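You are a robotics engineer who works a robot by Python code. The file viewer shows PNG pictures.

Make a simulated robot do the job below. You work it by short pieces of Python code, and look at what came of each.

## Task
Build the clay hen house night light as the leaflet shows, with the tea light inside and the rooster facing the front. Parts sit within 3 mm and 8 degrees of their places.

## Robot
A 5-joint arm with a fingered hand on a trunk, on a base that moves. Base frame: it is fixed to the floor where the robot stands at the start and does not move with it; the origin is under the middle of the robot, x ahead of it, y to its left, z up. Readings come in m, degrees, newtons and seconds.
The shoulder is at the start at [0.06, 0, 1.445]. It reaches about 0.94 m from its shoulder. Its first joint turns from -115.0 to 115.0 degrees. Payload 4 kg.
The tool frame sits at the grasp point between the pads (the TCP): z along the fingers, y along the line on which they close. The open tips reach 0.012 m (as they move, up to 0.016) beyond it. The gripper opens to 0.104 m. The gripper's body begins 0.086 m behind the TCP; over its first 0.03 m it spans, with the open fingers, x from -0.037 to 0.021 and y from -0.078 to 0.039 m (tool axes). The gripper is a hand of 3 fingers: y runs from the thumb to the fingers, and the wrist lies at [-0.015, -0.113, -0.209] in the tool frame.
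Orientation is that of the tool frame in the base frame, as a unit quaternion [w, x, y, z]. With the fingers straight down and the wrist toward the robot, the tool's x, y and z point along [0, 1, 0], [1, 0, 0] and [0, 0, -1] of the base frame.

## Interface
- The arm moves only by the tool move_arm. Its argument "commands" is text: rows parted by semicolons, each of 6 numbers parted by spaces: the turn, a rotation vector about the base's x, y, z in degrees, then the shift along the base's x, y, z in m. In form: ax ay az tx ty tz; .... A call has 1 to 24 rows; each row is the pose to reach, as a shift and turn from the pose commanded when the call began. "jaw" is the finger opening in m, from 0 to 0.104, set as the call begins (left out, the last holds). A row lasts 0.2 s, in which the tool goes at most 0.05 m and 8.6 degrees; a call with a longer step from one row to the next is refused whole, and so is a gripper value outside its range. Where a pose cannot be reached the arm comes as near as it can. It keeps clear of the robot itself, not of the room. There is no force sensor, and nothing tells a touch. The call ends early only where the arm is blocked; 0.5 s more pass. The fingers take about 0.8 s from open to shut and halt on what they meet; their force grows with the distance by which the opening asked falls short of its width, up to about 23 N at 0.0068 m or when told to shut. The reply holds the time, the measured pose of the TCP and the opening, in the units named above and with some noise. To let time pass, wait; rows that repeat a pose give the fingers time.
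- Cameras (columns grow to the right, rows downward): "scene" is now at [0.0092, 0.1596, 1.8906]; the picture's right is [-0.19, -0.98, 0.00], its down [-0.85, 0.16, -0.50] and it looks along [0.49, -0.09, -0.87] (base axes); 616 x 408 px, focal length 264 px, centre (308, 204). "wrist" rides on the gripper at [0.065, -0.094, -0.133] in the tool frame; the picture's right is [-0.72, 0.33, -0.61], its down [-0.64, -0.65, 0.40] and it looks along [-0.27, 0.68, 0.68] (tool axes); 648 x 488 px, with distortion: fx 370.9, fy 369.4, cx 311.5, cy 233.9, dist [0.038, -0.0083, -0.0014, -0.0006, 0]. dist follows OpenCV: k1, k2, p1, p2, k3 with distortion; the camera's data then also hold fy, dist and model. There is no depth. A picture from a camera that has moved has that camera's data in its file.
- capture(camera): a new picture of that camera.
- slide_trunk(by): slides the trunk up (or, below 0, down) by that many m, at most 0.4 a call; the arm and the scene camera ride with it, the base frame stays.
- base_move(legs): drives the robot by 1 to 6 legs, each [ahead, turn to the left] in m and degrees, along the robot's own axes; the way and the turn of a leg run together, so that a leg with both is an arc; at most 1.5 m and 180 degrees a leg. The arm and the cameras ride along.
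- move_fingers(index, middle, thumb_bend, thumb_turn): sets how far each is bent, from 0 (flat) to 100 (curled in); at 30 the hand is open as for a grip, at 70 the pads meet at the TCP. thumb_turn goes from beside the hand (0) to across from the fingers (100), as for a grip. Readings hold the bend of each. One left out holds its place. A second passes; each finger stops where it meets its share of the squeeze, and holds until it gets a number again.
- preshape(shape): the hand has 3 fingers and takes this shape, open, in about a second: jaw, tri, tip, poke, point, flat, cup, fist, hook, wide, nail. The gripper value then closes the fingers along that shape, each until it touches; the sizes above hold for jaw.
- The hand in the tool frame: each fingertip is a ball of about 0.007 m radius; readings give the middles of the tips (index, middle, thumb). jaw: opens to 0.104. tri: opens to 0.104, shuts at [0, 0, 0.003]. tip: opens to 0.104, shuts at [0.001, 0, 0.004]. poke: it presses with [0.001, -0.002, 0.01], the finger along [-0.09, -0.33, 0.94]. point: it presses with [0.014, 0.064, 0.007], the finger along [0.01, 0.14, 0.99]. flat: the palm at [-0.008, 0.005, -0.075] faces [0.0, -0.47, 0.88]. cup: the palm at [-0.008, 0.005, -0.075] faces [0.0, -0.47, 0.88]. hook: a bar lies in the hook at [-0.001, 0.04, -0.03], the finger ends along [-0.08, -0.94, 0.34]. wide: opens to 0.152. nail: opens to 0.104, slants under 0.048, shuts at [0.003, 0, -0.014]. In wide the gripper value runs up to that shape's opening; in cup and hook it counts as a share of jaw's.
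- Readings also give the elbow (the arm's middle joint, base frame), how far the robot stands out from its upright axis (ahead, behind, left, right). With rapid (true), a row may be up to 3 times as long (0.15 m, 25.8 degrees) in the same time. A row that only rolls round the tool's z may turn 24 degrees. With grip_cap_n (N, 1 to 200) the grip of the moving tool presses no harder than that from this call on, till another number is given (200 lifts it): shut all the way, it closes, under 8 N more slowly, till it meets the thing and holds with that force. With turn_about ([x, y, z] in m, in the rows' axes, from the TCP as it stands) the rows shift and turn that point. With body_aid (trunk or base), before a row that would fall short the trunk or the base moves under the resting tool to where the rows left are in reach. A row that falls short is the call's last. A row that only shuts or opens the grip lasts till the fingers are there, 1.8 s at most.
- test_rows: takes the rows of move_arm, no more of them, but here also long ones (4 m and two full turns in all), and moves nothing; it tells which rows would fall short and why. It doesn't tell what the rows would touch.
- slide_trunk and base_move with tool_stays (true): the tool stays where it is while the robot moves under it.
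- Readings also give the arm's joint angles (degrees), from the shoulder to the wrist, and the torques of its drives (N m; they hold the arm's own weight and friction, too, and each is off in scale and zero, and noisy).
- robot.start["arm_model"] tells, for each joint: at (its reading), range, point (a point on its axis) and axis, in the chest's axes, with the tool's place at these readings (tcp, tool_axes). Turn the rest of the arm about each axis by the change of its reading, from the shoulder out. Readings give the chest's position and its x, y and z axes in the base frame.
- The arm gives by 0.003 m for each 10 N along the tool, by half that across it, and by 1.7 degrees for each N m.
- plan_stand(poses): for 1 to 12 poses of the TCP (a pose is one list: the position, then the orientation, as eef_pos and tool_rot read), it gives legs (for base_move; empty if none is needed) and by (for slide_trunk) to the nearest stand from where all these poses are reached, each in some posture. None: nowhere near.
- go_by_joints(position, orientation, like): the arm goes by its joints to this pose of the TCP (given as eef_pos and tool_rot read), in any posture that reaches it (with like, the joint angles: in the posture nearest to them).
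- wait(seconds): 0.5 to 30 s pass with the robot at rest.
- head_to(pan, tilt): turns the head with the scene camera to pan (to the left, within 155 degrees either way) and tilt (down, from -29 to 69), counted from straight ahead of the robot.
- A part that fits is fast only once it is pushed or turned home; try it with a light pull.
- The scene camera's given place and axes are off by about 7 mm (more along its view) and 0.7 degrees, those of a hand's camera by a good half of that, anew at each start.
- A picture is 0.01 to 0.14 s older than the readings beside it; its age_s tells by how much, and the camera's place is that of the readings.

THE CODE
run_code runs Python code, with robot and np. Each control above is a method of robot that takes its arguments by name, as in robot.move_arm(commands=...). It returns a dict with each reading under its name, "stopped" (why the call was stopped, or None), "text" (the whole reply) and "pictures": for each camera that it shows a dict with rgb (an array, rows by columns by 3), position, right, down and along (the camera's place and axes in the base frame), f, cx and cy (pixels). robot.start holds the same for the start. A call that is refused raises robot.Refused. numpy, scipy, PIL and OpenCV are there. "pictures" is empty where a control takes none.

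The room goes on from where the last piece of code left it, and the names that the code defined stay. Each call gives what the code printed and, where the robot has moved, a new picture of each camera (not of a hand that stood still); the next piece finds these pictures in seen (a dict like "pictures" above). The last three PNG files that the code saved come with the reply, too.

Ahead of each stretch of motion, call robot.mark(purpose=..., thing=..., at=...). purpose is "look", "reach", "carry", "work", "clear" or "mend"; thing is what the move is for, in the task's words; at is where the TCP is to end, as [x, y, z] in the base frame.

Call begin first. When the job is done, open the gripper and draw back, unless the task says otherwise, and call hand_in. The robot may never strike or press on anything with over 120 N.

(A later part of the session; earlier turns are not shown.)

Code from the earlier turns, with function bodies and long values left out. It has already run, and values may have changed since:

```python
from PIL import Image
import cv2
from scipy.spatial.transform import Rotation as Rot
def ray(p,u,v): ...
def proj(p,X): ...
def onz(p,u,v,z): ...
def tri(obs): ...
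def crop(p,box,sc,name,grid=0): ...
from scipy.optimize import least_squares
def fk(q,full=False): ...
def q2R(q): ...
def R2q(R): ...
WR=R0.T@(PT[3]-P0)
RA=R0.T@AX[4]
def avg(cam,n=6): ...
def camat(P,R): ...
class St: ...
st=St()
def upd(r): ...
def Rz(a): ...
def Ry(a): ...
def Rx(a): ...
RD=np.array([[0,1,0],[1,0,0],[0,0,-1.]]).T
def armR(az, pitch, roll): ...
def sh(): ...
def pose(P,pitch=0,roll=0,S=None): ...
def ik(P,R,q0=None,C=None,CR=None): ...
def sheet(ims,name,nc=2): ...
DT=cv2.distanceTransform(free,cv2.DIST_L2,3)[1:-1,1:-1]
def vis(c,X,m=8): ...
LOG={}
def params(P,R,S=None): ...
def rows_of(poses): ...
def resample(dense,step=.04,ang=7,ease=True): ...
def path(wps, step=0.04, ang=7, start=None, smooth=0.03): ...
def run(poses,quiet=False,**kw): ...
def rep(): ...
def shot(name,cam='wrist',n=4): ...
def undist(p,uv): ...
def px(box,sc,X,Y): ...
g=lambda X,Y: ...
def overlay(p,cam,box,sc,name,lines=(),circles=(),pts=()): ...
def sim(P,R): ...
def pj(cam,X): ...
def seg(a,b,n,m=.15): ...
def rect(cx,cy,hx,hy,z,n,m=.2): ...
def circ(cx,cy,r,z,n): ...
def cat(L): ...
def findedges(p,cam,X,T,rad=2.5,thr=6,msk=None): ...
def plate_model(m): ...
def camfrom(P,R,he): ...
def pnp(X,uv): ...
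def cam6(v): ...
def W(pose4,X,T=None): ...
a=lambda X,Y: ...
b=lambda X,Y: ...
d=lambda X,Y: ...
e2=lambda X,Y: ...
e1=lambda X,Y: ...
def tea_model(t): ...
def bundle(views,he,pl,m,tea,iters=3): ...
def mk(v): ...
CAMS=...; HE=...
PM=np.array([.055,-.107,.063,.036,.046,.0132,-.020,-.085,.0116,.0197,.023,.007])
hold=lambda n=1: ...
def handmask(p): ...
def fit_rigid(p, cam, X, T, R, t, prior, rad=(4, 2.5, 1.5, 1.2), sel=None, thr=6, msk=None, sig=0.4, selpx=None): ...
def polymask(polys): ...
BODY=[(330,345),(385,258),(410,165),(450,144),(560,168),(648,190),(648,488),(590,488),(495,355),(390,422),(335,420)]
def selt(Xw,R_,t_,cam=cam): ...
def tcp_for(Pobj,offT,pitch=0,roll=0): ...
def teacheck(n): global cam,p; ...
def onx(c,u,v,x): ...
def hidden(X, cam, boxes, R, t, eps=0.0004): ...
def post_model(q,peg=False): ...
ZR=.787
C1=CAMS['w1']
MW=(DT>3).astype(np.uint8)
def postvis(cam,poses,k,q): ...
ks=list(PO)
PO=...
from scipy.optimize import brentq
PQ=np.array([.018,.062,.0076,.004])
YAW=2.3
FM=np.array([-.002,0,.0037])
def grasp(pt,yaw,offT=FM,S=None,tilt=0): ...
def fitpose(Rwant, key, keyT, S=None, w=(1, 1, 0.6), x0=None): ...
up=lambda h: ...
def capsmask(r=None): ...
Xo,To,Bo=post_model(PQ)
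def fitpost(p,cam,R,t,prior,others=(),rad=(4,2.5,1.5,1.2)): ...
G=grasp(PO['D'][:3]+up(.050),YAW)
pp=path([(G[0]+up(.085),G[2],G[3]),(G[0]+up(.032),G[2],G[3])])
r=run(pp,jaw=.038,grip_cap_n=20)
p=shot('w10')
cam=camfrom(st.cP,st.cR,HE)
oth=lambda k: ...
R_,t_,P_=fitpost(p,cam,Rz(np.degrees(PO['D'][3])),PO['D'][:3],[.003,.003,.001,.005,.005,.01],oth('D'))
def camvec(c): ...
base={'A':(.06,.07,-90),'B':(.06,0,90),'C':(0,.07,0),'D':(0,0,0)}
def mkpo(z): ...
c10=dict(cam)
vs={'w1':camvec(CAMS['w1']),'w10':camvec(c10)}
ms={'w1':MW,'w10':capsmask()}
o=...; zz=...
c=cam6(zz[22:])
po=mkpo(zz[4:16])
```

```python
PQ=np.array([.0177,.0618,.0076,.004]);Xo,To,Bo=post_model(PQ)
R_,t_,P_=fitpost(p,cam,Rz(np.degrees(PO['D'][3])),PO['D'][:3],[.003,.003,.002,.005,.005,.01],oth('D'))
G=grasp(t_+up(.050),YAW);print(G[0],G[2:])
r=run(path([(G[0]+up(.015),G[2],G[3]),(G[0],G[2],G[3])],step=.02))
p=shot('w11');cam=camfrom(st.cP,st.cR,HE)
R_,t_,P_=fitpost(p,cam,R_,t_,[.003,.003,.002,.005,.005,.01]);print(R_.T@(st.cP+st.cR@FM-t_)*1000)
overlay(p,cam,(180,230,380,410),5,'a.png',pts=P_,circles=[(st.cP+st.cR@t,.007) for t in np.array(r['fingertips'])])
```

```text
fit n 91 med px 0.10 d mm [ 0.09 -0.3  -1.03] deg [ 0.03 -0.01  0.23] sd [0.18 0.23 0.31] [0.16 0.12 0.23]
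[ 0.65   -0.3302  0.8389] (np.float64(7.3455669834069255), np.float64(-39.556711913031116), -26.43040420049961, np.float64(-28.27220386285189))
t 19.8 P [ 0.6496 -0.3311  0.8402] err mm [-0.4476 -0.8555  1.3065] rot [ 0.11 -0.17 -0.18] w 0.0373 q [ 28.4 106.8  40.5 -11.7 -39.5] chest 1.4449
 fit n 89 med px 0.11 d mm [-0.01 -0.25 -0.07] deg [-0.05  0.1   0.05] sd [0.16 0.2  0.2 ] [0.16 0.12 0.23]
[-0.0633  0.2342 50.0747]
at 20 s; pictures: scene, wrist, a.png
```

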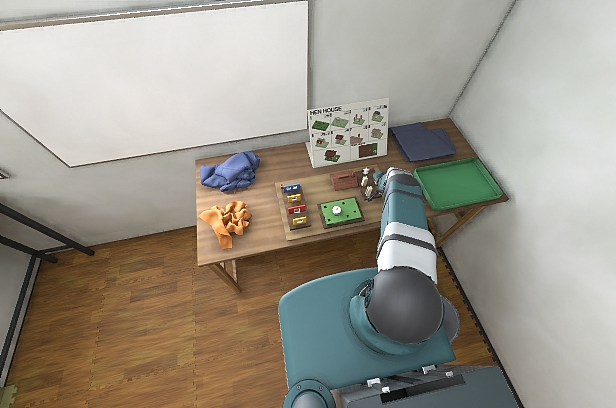

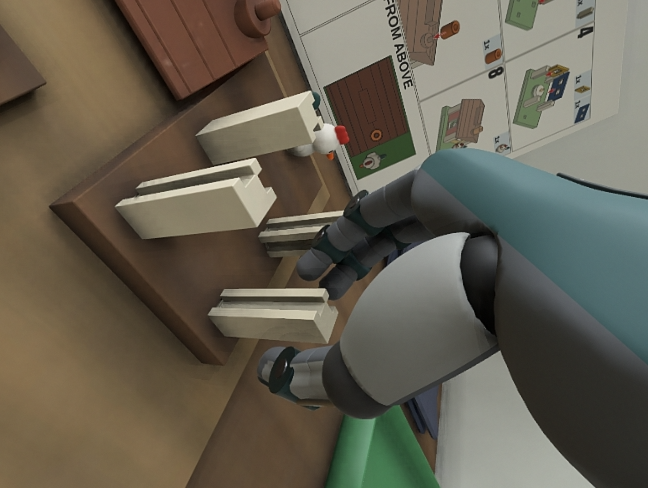

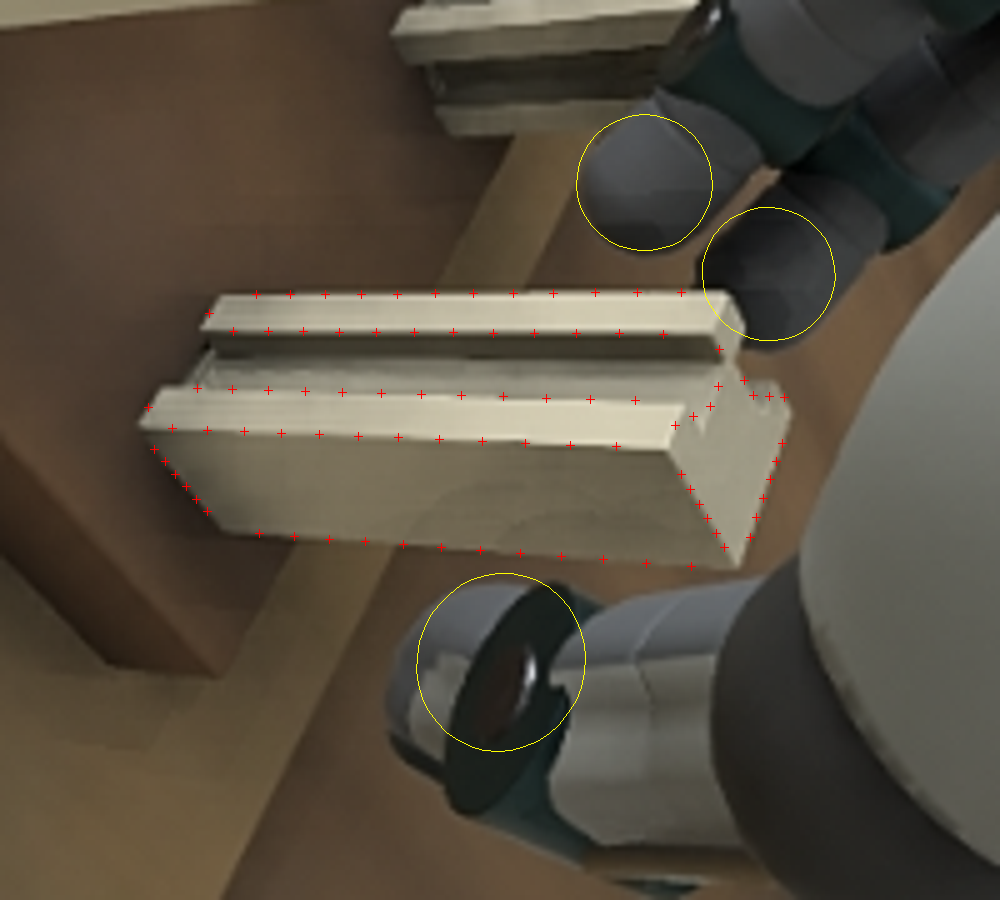

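```python
def inhand(Rw,tw): return st.cR.T@Rw,st.cR.T@(tw-st.cP)
def outhand(H): return st.cR@H[0],st.cP+st.cR@H[1]
def tiltyaw(R,yaw=0): return np.degrees(Rot.from_matrix(R@Rz(-yaw)).as_rotvec()).round(2)
H0=inhand(R_,t_)
r=run(hold(),jaw=0);print(r['fingertips'])
p=shot('w12');cam=camfrom(st.cP,st.cR,HE)
R_,t_,P_=fitpost(p,cam,*outhand(H0),[.002,.002,.001,.05,.05,.05]);H1=inhand(R_,t_)
im1=overlay(p,cam,(170,230,380,410),4,None,pts=P_)
robot.mark(purpose='carry',thing='post for the front right corner',at=[.547,-.137,.842])
pi,ro=params(st.cP,st.cR)[:2];P0_=st.cP.copy()
r=run([pose(P0_+up(h),pi,ro) for h in(.005,.013,.028,.055,.08,.09)]);print(r['fingertips'])
p=shot('w13');cam=camfrom(st.cP,st.cR,HE)
R_,t_,P_=fitpost(p,cam,*outhand(H1),[.002,.002,.002,.05,.05,.05]);H2=inhand(R_,t_);print(tiltyaw(R_,YAW))
sheet([im1,overlay(p,cam,(170,230,380,410),4,None,pts=P_)],'a.png')
crop(p,(175,270,255,360),12,'b.png',10)
```

```text
t 21.1 P [ 0.6487 -0.3313  0.8392] err mm [-1.3476 -1.0555  0.3065] rot [ 0.11 -0.17 -0.18] w 0.0109 q [ 28.4 106.7  40.7 -11.9 -39.4] chest 1.4448
[[0.0066, 0.0117, 0.0043], [-0.0114, 0.0122, 0.005], [0.0006, -0.0164, 0.003]]
 fit n 38 med px 0.43 d mm [ 0.2  -2.27 -0.25] deg [-1.36  0.36 -2.92] sd [0.33 0.41 0.53] [0.47 0.31 0.64]
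t 22.7 P [ 0.651  -0.3291  0.9299] err mm [0.9524 1.1445 1.0065] rot [0.02 0.12 0.01] w 0.0103 q [ 28.3  87.9  64.4 -16.6 -39.5] chest 1.4448
[[0.0066, 0.0117, 0.0043], [-0.0103, 0.0124, 0.0037], [-0.0001, -0.015, 0.0033]]
 fit n 59 med px 0.11 d mm [-0.77  1.76  1.26] deg [ 1.71 -3.48  0.61] sd [0.23 0.29 0.36] [0.31 0.25 0.3 ]
[ 0.41 -2.98 -2.13]
at 23 s; pictures: scene, wrist, a.png, b.png
```

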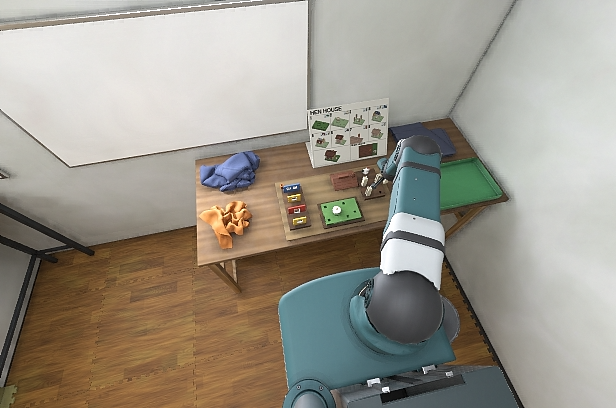

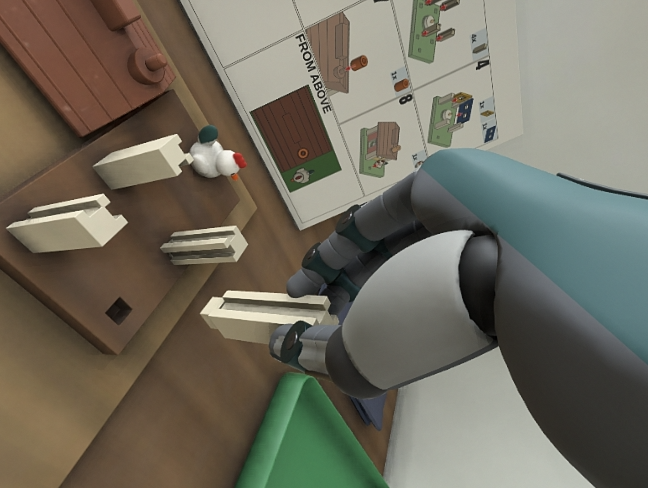

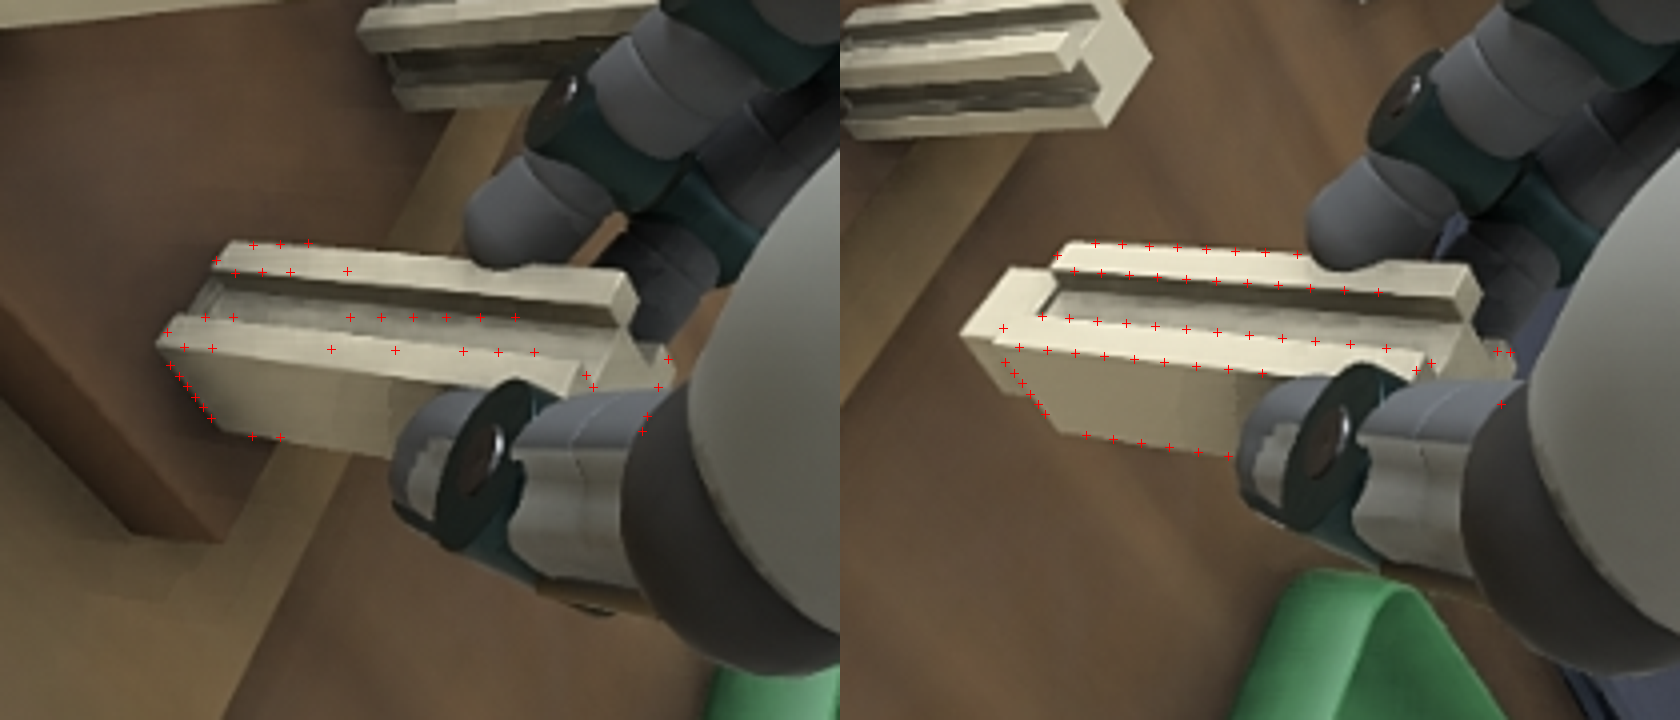

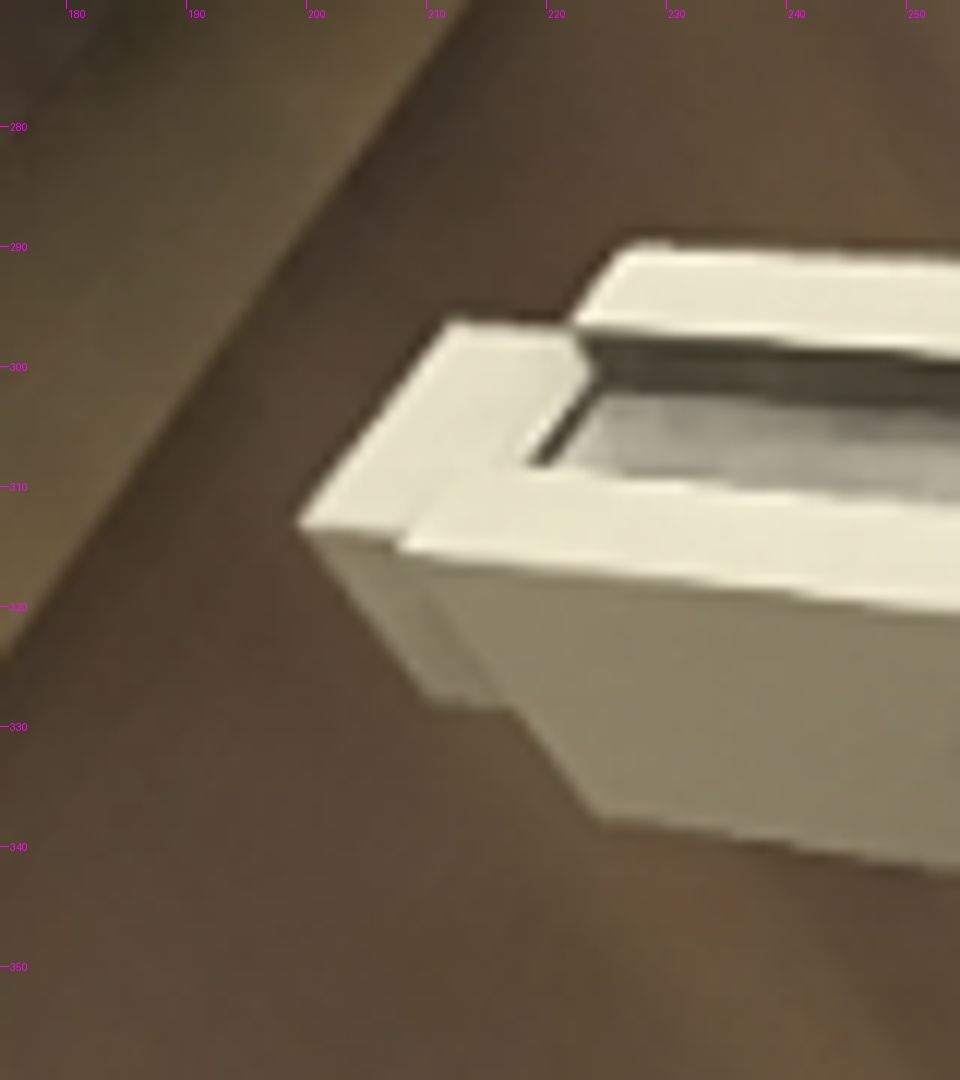

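```python
FM=np.array([-.002,-.0025,.0037])
def peg_model(w,l):
    h=w/2;L=rect(0,0,h,h,-l,6,.15)
    for a in(-h,h):
        for b in(-h,h):L.append(seg((a,b,-l),(a,b,0),5,.15))
    return (*cat(L),[((-h,-h,-l),(h,h,.0005))])
def fullpost(w,l):
    X,T,B=post_model(PQ);X2,T2,B2=peg_model(w,l);return np.vstack([X,X2]),np.vstack([T,T2]),B+B2
pg=np.array([.012,.010]);mk_=capsmask()
for it in range(3):
    X2,T2,B2=peg_model(*pg);Xw=X2@R_.T+t_;uv,nn,ok=findedges(p,cam,Xw,T2@R_.T,rad=2 if it<2 else 1,msk=mk_);ok&=~hidden(Xw,cam,Bo+B2,R_,t_)
    o=least_squares(lambda z:((pj(cam,peg_model(*z)[0]@R_.T+t_)-uv)*nn).sum(1)[ok],pg,loss='soft_l1',f_scale=.3,x_scale=1e-3);pg=o.x;print(pg*1000,np.median(abs(o.fun)),ok.sum())
overlay(p,cam,(175,270,255,360),12,'a.png',pts=np.vstack([Xw[ok],P_]))
PL=np.array([.5811,-.0905,.7912,np.radians(2.3)])
SOCK={k:W(PL,np.array([[a*.036,b*.046,0]]))[0] for k,(a,b) in dict(FR=(-1,-1),FL=(-1,1),BR=(1,-1),BL=(1,1)).items()}
def standline(Rt,Pt):
    Wp=Pt+Rt@WR;a=Rt@RA;return Wp,np.degrees(np.arctan2(a[1],a[0])),np.degrees(np.arccos(-a[2]))
Rt=Rz(YAW)@H2[0].T;Pt=SOCK['FR']-Rt@H2[1];print(Pt,standline(Rt,Pt))
print(robot.plan_stand(poses=[list(Pt)+R2q(Rt),list(Pt+up(.09))+R2q(Rt)]))
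print(r['text'])
```

```text
[12.0496 10.6022] 0.11056152085063224 22
[12.0476 10.5971] 0.07327470325092075 23
[12.0415 10.6019] 0.07205807835730907 22
[ 0.5499 -0.1333  0.8426] (array([ 0.4408, -0.0611,  1.042 ]), np.float64(-28.039806381148942), np.float64(41.90805774565438))
{'stopped': None, 'text': 'legs: [[0.0, -90.0], [-0.15, 0.0], [0.0, 90.0]]\nby: -0.1', 'legs': [[0.0, -90.0], [-0.15, 0.0], [0.0, 90.0]], 'by': -0.1, 'pictures': {}}
time_s: 22.7
eef_pos: [0.651, -0.3291, 0.9299]
tool_rot: [0.164, 0.674, 0.702, -0.159]
width: 0.0103
shape: jaw
bend: [66.0, 66.0, 64.0, 100.0]
fingertips: [[0.0066, 0.0117, 0.0043], [-0.0103, 0.0124, 0.0037], [-0.0001, -0.015, 0.0033]]
joint angles: [28.3, 87.9, 0.0, 64.4, 0.0, -16.6, -39.5]
joint torques: [0.12, -21.87, -0.2, -4.97, 0.04, -0.69, 0.12]
elbow: [0.3595, -0.1606, 1.4235]
joints allow a turn about the tool's z of: [0.0, 0.0]
trunk travel left (down, up): [-0.958, 0.032]
robot x, y, heading: [0.0017, 0.0016, -0.3]
stands out: [0.701, 0.286, 0.326, 0.352]
chest position: [0.0001, -0.0005, 1.4448]
chest axes: [[1.0, 0.0, -0.0001], [0.0, 1.0, 0.0], [0.0001, 0.0, 1.0]]
head pan, tilt: [-10.8, 60.2]
at 23 s; pictures: scene, wrist, a.png
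```

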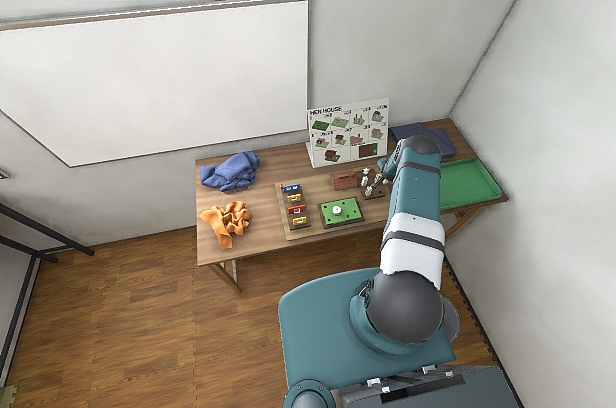

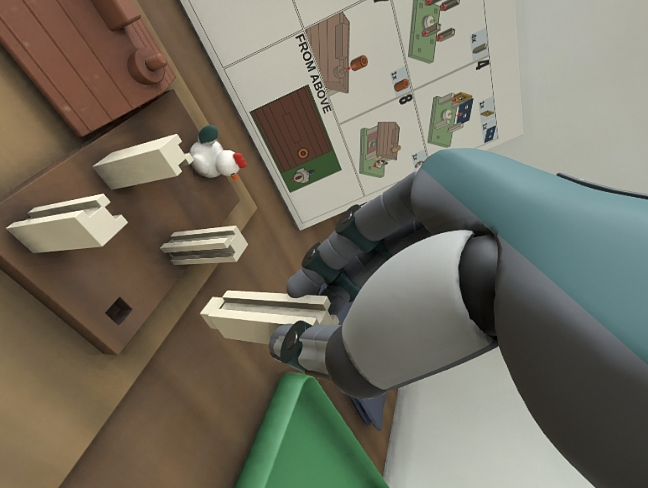

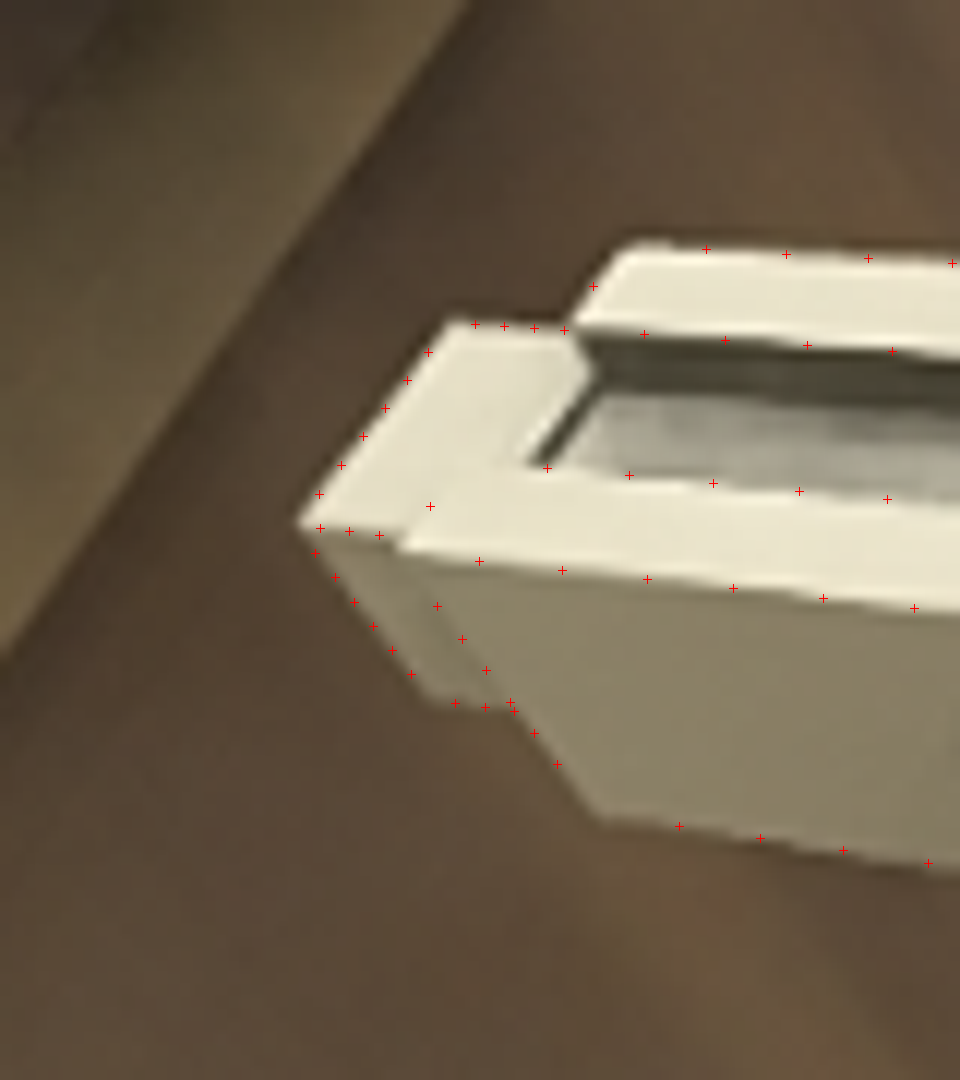

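```python
PEG=np.array([.012,.0106]);Xf,Tf,Bf=fullpost(*PEG)
def basego(legs,**kw):
    C0,CR0,P0_,R0_=st.C.copy(),st.CR.copy(),st.cP.copy(),st.cR.copy()
    r=robot.base_move(legs=legs,**kw);upd(r)
    if kw.get('tool_stays'): st.cP,st.cR=st.P.copy(),st.R.copy()
    else:
        D=st.CR@CR0.T;st.cP=st.C+D@(P0_-C0);st.cR=D@R0_
    print('stopped',r['stopped'],'base',st.base,'chest',st.C,np.degrees(np.arctan2(st.CR[1,0],st.CR[0,0])).round(2),'sh',sh());rep();return r
r=basego([[.134,40]],tool_stays=True);print(r['text']);print(params(st.P,st.R))
```

```text
stopped None base [ 0.0101 -0.0016  3.5   ] chest [0.0109 0.0003 1.4454] 3.41 sh [0.0708 0.0039 1.4454]
t 24.2 P [ 0.6498 -0.331   0.9288] err mm [0. 0. 0.] rot [0. 0. 0.] w 0.0103 q [ 32.5  87.1  66.8 -18.3 -40. ] chest 1.4454
time_s: 24.2
eef_pos: [0.6498, -0.331, 0.9288]
tool_rot: [0.165, 0.677, 0.698, -0.162]
width: 0.0103
shape: jaw
bend: [66.0, 66.0, 64.0, 100.0]
fingertips: [[0.0066, 0.0117, 0.0043], [-0.0103, 0.0124, 0.0037], [-0.0001, -0.015, 0.0033]]
joint angles: [32.5, 87.1, 0.0, 66.8, 0.0, -18.3, -40.0]
joint torques: [-0.05, -21.99, -0.23, -4.59, 0.05, -0.64, 0.18]
elbow: [0.3668, -0.1612, 1.4252]
trunk travel left (down, up): [-0.958, 0.032]
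robot x, y, heading: [0.0101, -0.0016, 3.5]
stands out: [0.67, 0.286, 0.326, 0.392]
chest position: [0.0109, 0.0003, 1.4454]
chest axes: [[0.9982, 0.0594, -0.0002], [-0.0594, 0.9982, 0.0], [0.0002, 0.0, 1.0]]
head pan, tilt: [-10.8, 60.2]
cut short: leg 1
(np.float64(7.37505461631585), np.float64(-39.94657939009447), np.float64(-0.11853626372040584), np.float64(-29.05503580601597))
at 24 s; pictures: scene, wrist
```

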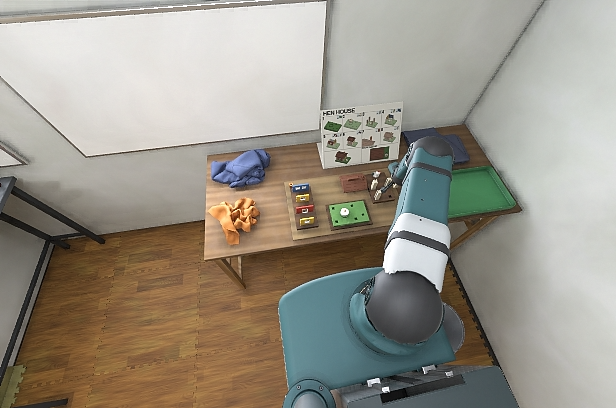

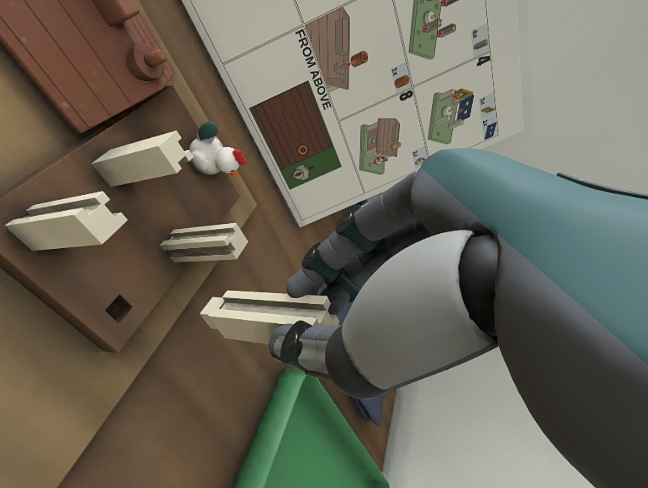

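```python
def head(): return np.degrees(np.arctan2(st.CR[1,0],st.CR[0,0]))
def after(legs,b=None):
    x,y,h=(st.C[0],st.C[1],head()) if b is None else b
    for a,t in legs:
        h0,h1=np.radians(h),np.radians(h+t)
        if abs(t)<1e-6: x+=a*np.cos(h0);y+=a*np.sin(h0)
        else: k=a/np.radians(t);x+=k*(np.sin(h1)-np.sin(h0));y-=k*(np.cos(h1)-np.cos(h0))
        h+=t
    return np.array([x,y,h])
def shof(b): return np.array([b[0]+.06*np.cos(np.radians(b[2])),b[1]+.06*np.sin(np.radians(b[2])),st.C[2]])
def offline(b,Rt,Pt):
    Wp,az,_=standline(Rt,Pt);return np.cross([np.cos(np.radians(az)),np.sin(np.radians(az)),0],shof(b)-Wp)[2]
def before(P,b):
    # where P must be now so that the base move to b brings it to P
    return st.C*[1,1,0]+Rz(head()-b[2])@(P-np.r_[b[:2],0])
a=brentq(lambda a:offline(after([[a,36.6]]),Rt,Pt),0,.3);legs=[[a,36.6]];b=after(legs);print(legs,b,shof(b))
pi,ro,e,az=params(Pt,Rt,shof(b));print(pi,ro,e,az)
Pn=before(np.r_[Pt[:2],.93],b);print(Pn,ik(*pose(Pn,pi,ro)))
pp=path([(Pn,pi,ro)],step=.045)
print(robot.test_rows(commands=rows_of(pp))['text'])
r=run(pp)
r=basego(legs);print(r['text']);print(offline(after([]),Rt,Pt))
```

```text
[[0.12300541325000629, 36.6]] [ 0.1233  0.045  40.0055] [0.1692 0.0836 1.4454]
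4.907229498786307 -42.15498577141059 2.1133423019367365e-15 -28.039806381148946
[ 0.2471 -0.3972  0.93  ] (array([ 68.0417,  77.1259, 113.9297, -52.9604, -42.1449]), array([ 0.0007,  0.0003,  0.    , -0.0026,  0.0064, -0.0056]))
every row is in reach
fingertips at the last pose, as now bent (base frame): [[0.259, -0.4, 0.923], [0.251, -0.413, 0.931], [0.234, -0.39, 0.928]]
t 27.0 P [ 0.2492 -0.395   0.9306] err mm [2.0609 2.248  0.6   ] rot [0.15 0.07 0.14] w 0.0103 q [ 67.8  77.  114.2 -53.  -42.1] chest 1.4454
stopped None base [ 0.1241  0.0435 39.9   ] chest [0.1239 0.0438 1.4452] 39.67 sh [0.1701 0.0821 1.4452]
t 29.2 P [ 0.5494 -0.1362  0.9307] err mm [-0.5233  0.2018  0.806 ] rot [-0.02  0.14  0.24] w 0.0103 q [ 67.9  77.  114.2 -52.9 -42.2] chest 1.4452
time_s: 29.2
eef_pos: [0.5494, -0.1362, 0.9307]
tool_rot: [0.151, 0.657, 0.718, -0.176]
width: 0.0103
shape: jaw
bend: [67.0, 66.0, 65.0, 100.0]
fingertips: [[0.0066, 0.0117, 0.0043], [-0.0103, 0.0124, 0.0037], [-0.0001, -0.015, 0.0033]]
joint angles: [67.9, 77.0, 0.0, 114.2, 0.0, -52.9, -42.2]
joint torques: [-1.32, -17.45, -0.18, 0.29, 0.04, -0.7, 0.15]
elbow: [0.4712, -0.0801, 1.4867]
trunk travel left (down, up): [-0.958, 0.032]
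robot x, y, heading: [0.1241, 0.0435, 39.9]
stands out: [0.286, 0.286, 0.326, 0.446]
chest position: [0.1239, 0.0438, 1.4452]
chest axes: [[0.7697, 0.6384, 0.0008], [-0.6384, 0.7697, 0.0003], [-0.0004, -0.0007, 1.0]]
head pan, tilt: [-10.8, 60.2]
-0.0009048178118553352
at 29 s; pictures: scene, wrist
```

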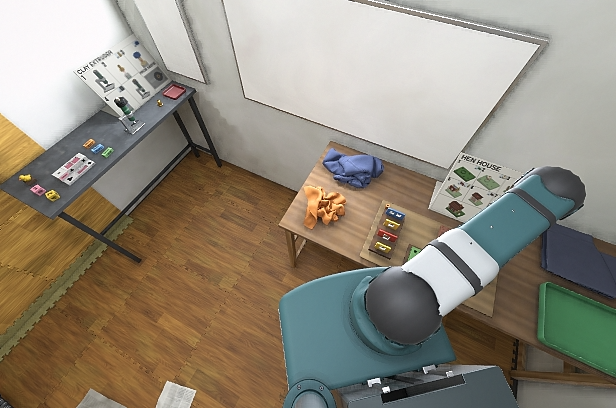

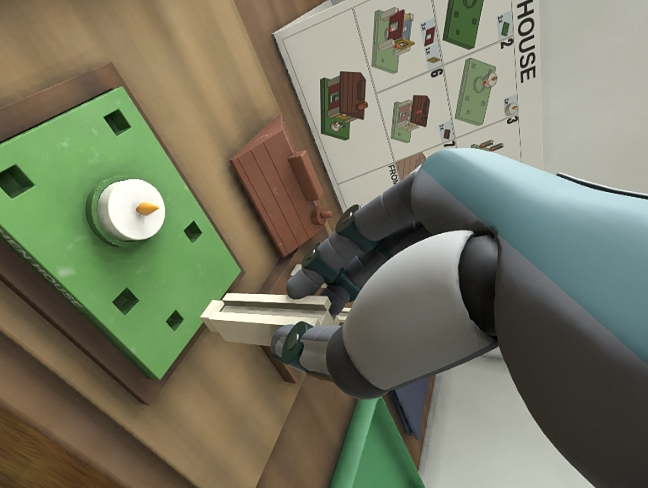

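```python
Xp,Tp=plate_model(PM);Xp,Tp=Xp[:-64],Tp[:-64]
PLACED=[]   # (X,T,boxes,R,t) in the plate frame
TEAB=[((-.021,-.021,0),(.021,.021,.016)),((-.004,-.004,0),(.004,.004,.035))]
st.Rp=Rz(YAW);st.tp=PL[:3].copy()
def fitplate(p,cam,held=None,rad=(5,3,1.5,1.2),prior=(.004,)*3+(.008,)*3,useparts=False):
    X,T=Xp,Tp
    if useparts and PLACED:
        X=np.vstack([X]+[q[0]@q[3].T+q[4] for q in PLACED]);T=np.vstack([T]+[q[1]@q[3].T for q in PLACED])
    def sel(Xw,R_,t_):
        ok=~hidden(Xw,cam,TEAB,R_,t_)
        for _,_,B,R,t in PLACED: ok&=~hidden(Xw,cam,[(np.array(lo)-[.001,.001,0],np.array(hi)+.001) for lo,hi in B] if not useparts else B,R_@R,t_+R_@t)
        if held is not None: ok&=~hidden(Xw,cam,[(np.array(lo)-.001,np.array(hi)+.001) for lo,hi in held[0]],held[1],held[2])
        return ok
    R,t,P=fit_rigid(p,cam,X,T,st.Rp,st.tp,prior,rad=rad,sel=sel,msk=capsmask())
    return R,t,P
def fitpart(p,cam,M,R,t,prior,rad=(2.5,1.5,1.2),others=(),floor=None):
    def sel(Xw,R_,t_):
        ok=~hidden(Xw,cam,M[2],R_,t_)
        for (B,Rr,tt) in others: ok&=~hidden(Xw,cam,B,Rr,tt)
        if floor is not None: ok&=Xw[:,2]>floor+.0007
        return ok
    return fit_rigid(p,cam,M[0],M[1],R,t,prior,rad=rad,sel=sel,msk=capsmask())
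MPOST=(Xf,Tf,Bf)
def measure(name,box=(60,150,400,440),sc=3,prior=(.001,)*3+(.02,)*3,rad=(2.5,1.5,1.2),**kw):
    global p,cam
    p=shot(name);cam=camfrom(st.cP,st.cR,HE)
    Ro,to=outhand(st.H)
    Rp,tp,P1=fitplate(p,cam,(st.M[2],Ro,to),**kw)
    Ro,to,P2=fitpart(p,cam,st.M,Ro,to,prior,rad=rad,others=[(q[2],Rp@q[3],tp+Rp@q[4]) for q in PLACED]+[(TEAB,Rp,tp)],floor=tp[2])
    st.H=inhand(Ro,to);st.Rp,st.tp=Rp,tp
    k=Rp.T@(to+Ro@st.key-tp)-st.tkey
    print(name,'key off mm',(k*1000).round(2),'turn',np.degrees(Rot.from_matrix(Rp.T@Ro@st.tR.T).as_rotvec()).round(2))
    overlay(p,cam,box,sc,'a.png',pts=np.vstack([P1,P2]));return k
def aim(h,dxy=(0,0),keeprot=False,w=(1,1,.6)):
    # pose that puts the key point h above its seat
    keyT=st.H[1]+st.H[0]@st.key;K_=st.tp+st.Rp@(st.tkey+np.r_[dxy,h])
    pi,ro=params(st.cP,st.cR)[:2]
    if keeprot: return tcp_for(K_,keyT,pi,ro),pi,ro
    P,pi,ro,e=fitpose(st.Rp@st.tR@st.H[0].T,K_,keyT,w=w,x0=st.__dict__.get('x0'));print(' aim',P,round(pi,2),round(ro,2),'left',e.round(2));return P,pi,ro
def setgoal(M,H,key,pos,yaw):
    st.M=M;st.H=H;st.key=np.array(key,float);st.tR=Rz(yaw);st.tkey=np.array(pos)+st.tR@st.key
setgoal(MPOST,H2,[0,0,-.0106],[-.036,-.046,0],0)
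A=aim(.0106+.012)
r=run(path([A],step=.025))
k=measure('w14')
```

```text
aim [ 0.5499 -0.1333  0.8652] 4.91 -42.1 left [ 0.03 -0.02  0.07]
t 30.3 P [ 0.5486 -0.1326  0.8653] err mm [-1.3128  0.7136  0.13  ] rot [ 0.23  0.05 -0.13] w 0.0103 q [ 67.6  87.9 103.8 -53.4 -42. ] chest 1.4446
 fit n 123 med px 0.16 d mm [-0.15 -0.44  0.85] deg [-0.2   0.22 -0.03] sd [0.11 0.04 0.16] [0.08 0.08 0.05]
 fit n 81 med px 0.10 d mm [-0.96 -1.29  0.21] deg [-0.6   1.31  0.17] sd [0.2  0.26 0.34] [0.23 0.21 0.28]
w14 key off mm [-1.11 -0.97 21.66] turn [-0.32  1.09  0.27]
at 30 s; pictures: scene, wrist, a.png
```

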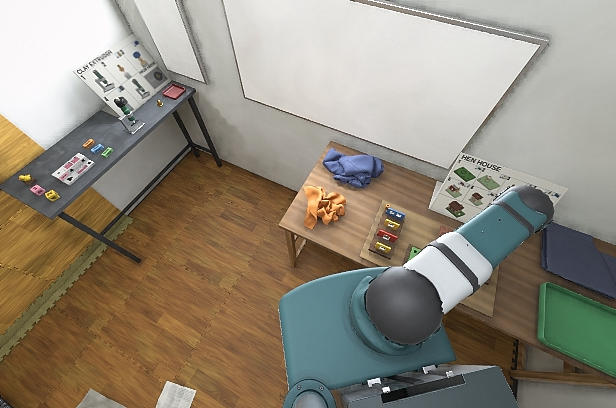

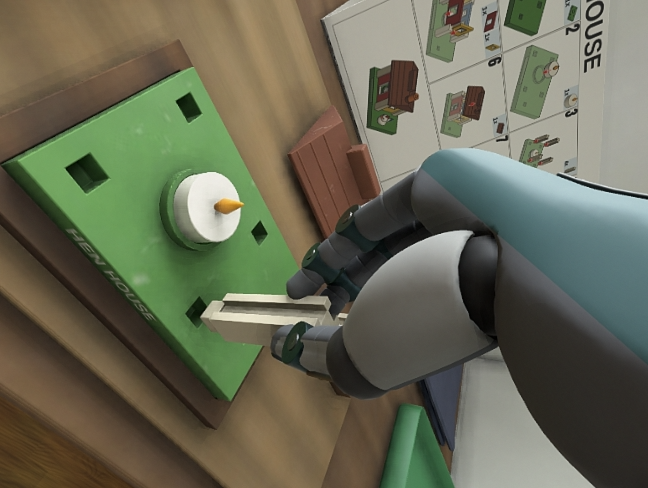

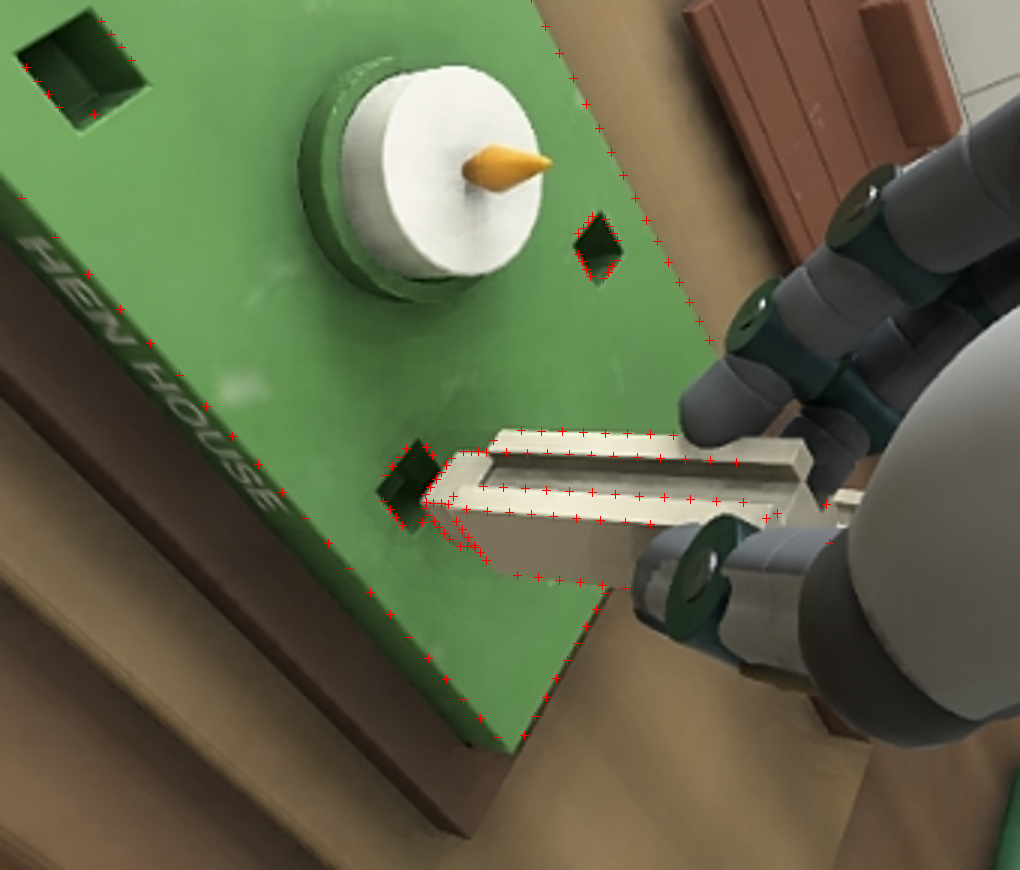

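```python
A=aim(.0106+.0025)
r=run([pose(A[0]+up(.004),A[1],A[2]),pose(*A)])
k=measure('w15',box=(170,270,290,360),sc=9)
```

```text
aim [ 0.55   -0.1326  0.8567] 5.69 -41.21 left [-0.2   0.1  -0.45]
t 31.1 P [ 0.5482 -0.1311  0.8564] err mm [-1.7695  1.4504 -0.2834] rot [0.17 0.33 0.09] w 0.0103 q [ 67.6  89.6 102.3 -54.3 -41.3] chest 1.4446
 fit n 121 med px 0.14 d mm [0.02 0.31 0.38] deg [-0.   -0.16 -0.25] sd [0.12 0.05 0.16] [0.08 0.08 0.05]
 fit n 80 med px 0.09 d mm [-0.02 -0.12 -0.15] deg [ 0.12  0.23 -0.07] sd [0.2  0.26 0.33] [0.23 0.21 0.28]
w15 key off mm [ 0.12 -0.55 12.67] turn [-0.05  0.5  -0.28]
at 31 s; pictures: scene, wrist, a.png
```

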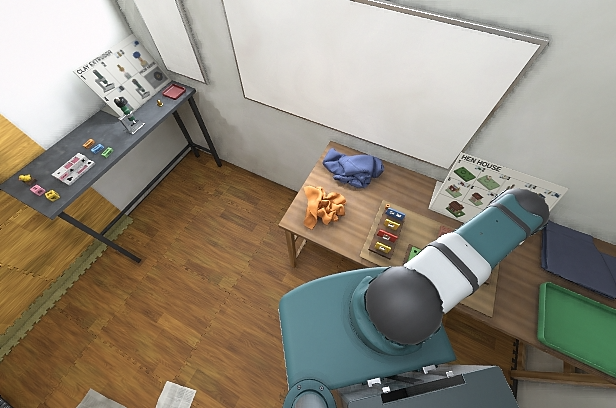

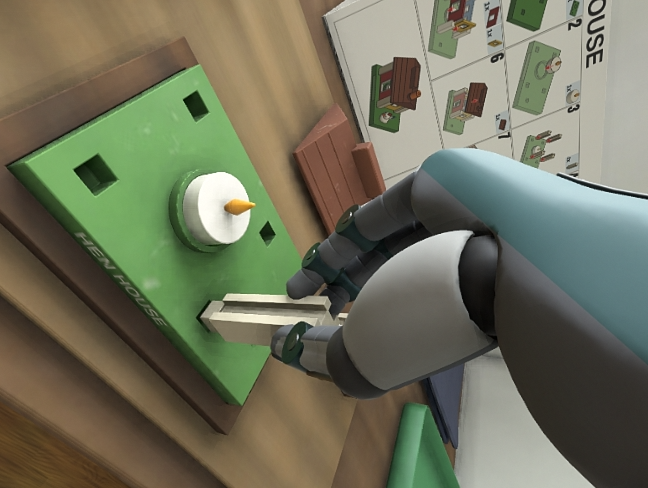

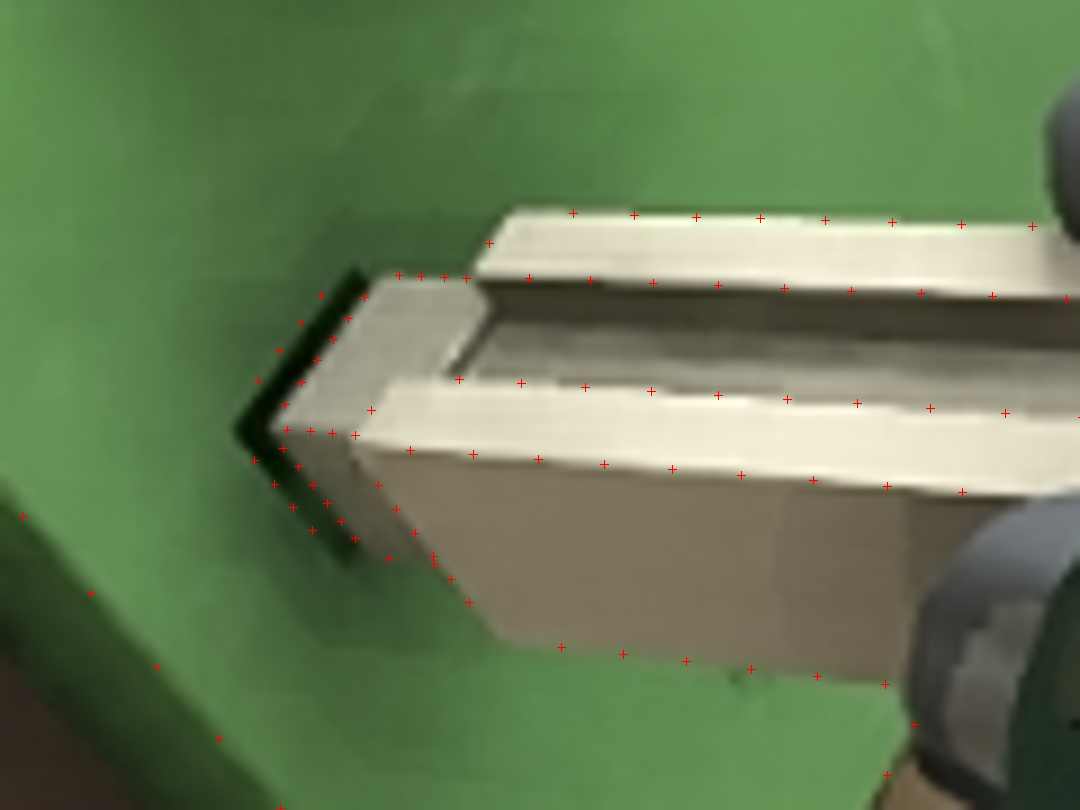

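```python
A=aim(.0106+.0015,keeprot=True)
r=run([pose(*A),pose(A[0]+up(-.002),*A[1:]),pose(A[0]+up(-.005),*A[1:])])
k=measure('w16',box=(170,270,290,360),sc=9)
```

```text
t 32.0 P [ 0.5483 -0.132   0.855 ] err mm [-1.5242  0.0072  3.8825] rot [-0.07  0.25  0.05] w 0.0103 q [ 67.6  90.1 101.7 -54.3 -41.3] chest 1.4451
 fit n 118 med px 0.18 d mm [-0.26  1.18 -3.72] deg [-0.05 -0.08 -0.05] sd [0.12 0.05 0.16] [0.09 0.08 0.06]
 fit n 81 med px 0.12 d mm [-1.15  2.84  0.92] deg [2.15 0.42 2.05] sd [0.2  0.25 0.33] [0.33 0.28 0.29]
w16 key off mm [-0.86  2.05 11.77] turn [2.16 0.92 1.89]
at 32 s; pictures: scene, wrist, a.png
```

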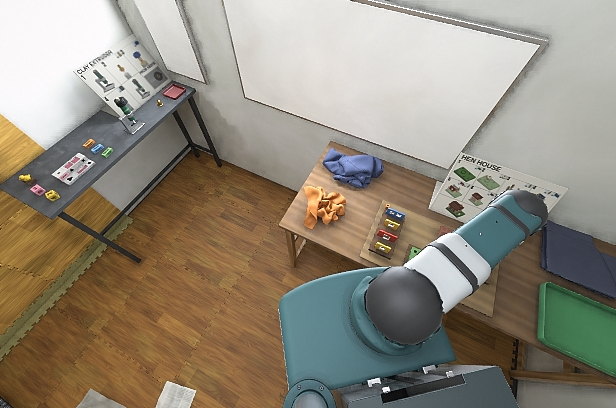

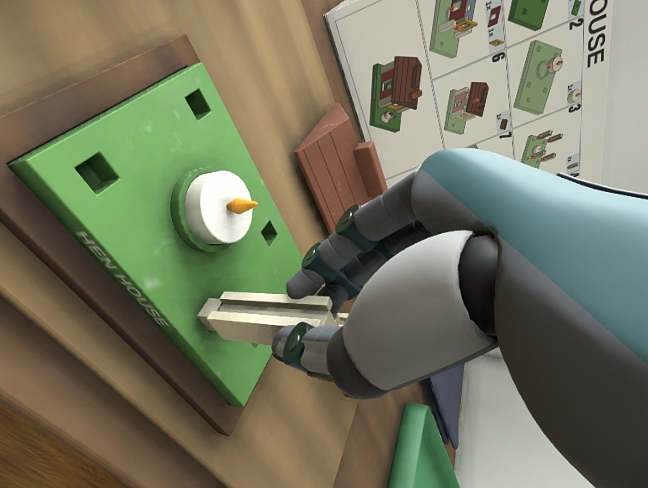

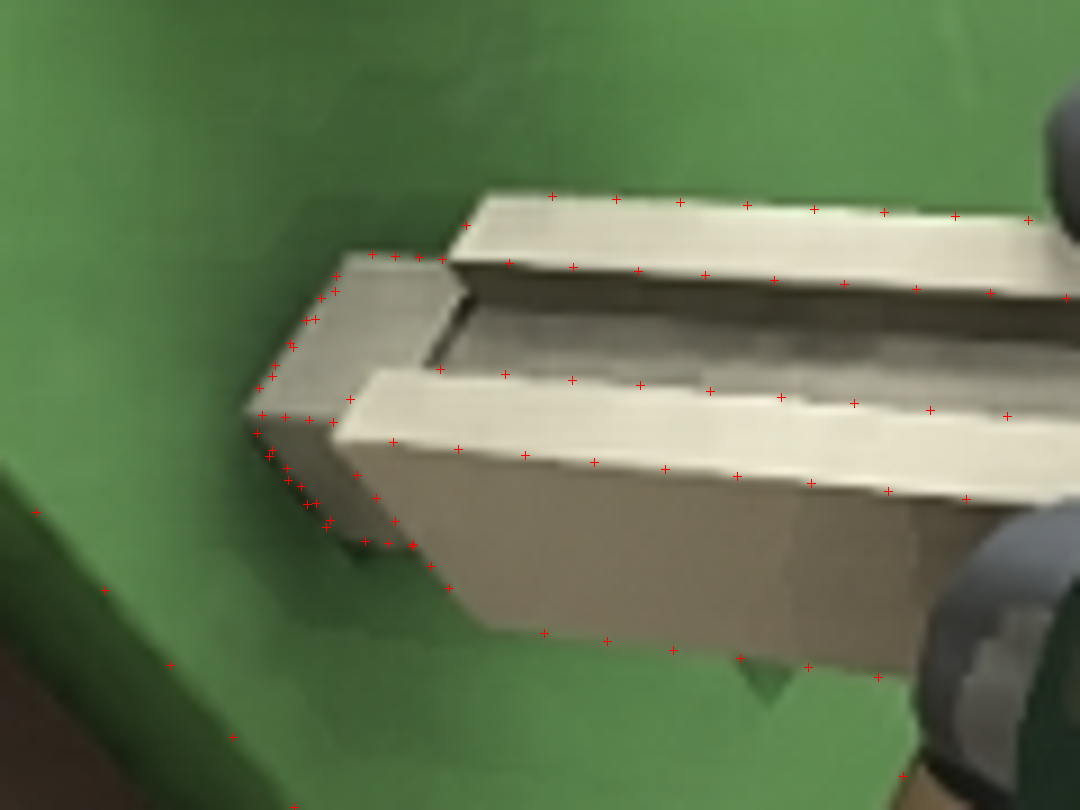

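```python
FM0=np.array([-.002,0,.0037])
def hp(H,x=FM0): return (H[0].T@(x-H[1])*1000).round(2)
print(hp(H0),hp(H2),hp(st.H))
for t in np.array(st.r['fingertips']):print(hp(st.H,t))
print(st.r['joint torques'])
# all four posts in w11 for the rack plane
p11=LOG['w11'];c11=camfrom(p11['cP'],p11['cR'],HE)
Xa=[];Ta=[];Ba=[]
po=mkpo(np.zeros(12))
for k_ in po:
    Xw,Tw,ok=postvis(c11,po,k_,PQ);Xa.append(Xw[ok]-po['D'][:3]);Ta.append(Tw[ok])
Ra,ta,_=fit_rigid(p11,c11,np.vstack(Xa),np.vstack(Ta),np.eye(3),po['D'][:3]+[0,-.0005,-.001],[.003]*3+[.01]*3,msk=capsmask({'fingertips':[[0.006,0.0257,0.0048],[-0.011,0.0264,0.0039],[0.0005,-0.0267,0.0022]]}),rad=(2,1.2,1.2))
Hh=(p11['cR'].T@Ra@Rz(YAW),p11['cR'].T@(ta-p11['cP']));print(hp(Hh))
ims=[overlay(LOG[n],camfrom(LOG[n]['cP'],LOG[n]['cR'],HE),(185,275,365,365),7,None) for n in('w15','w16')]
sheet(ims,'a.png',1)
```

```text
[-0.06  0.23 50.07] [ 3.15  1.05 48.96] [ 3.63  0.85 48.11]
[15.24  8.11 43.25]
[16.16 -6.96 50.27]
[-11.56   2.2   49.17]
[-1.44, -14.2, -0.12, 1.4, 0.08, 0.05, 0.29]
 fit n 304 med px 0.11 d mm [ 0.11 -0.02 -0.1 ] deg [-0.02  0.06  0.2 ] sd [0.05 0.03 0.06] [0.03 0.04 0.02]
[-0.06  0.23 50.07]
at 32 s; pictures: a.png
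```

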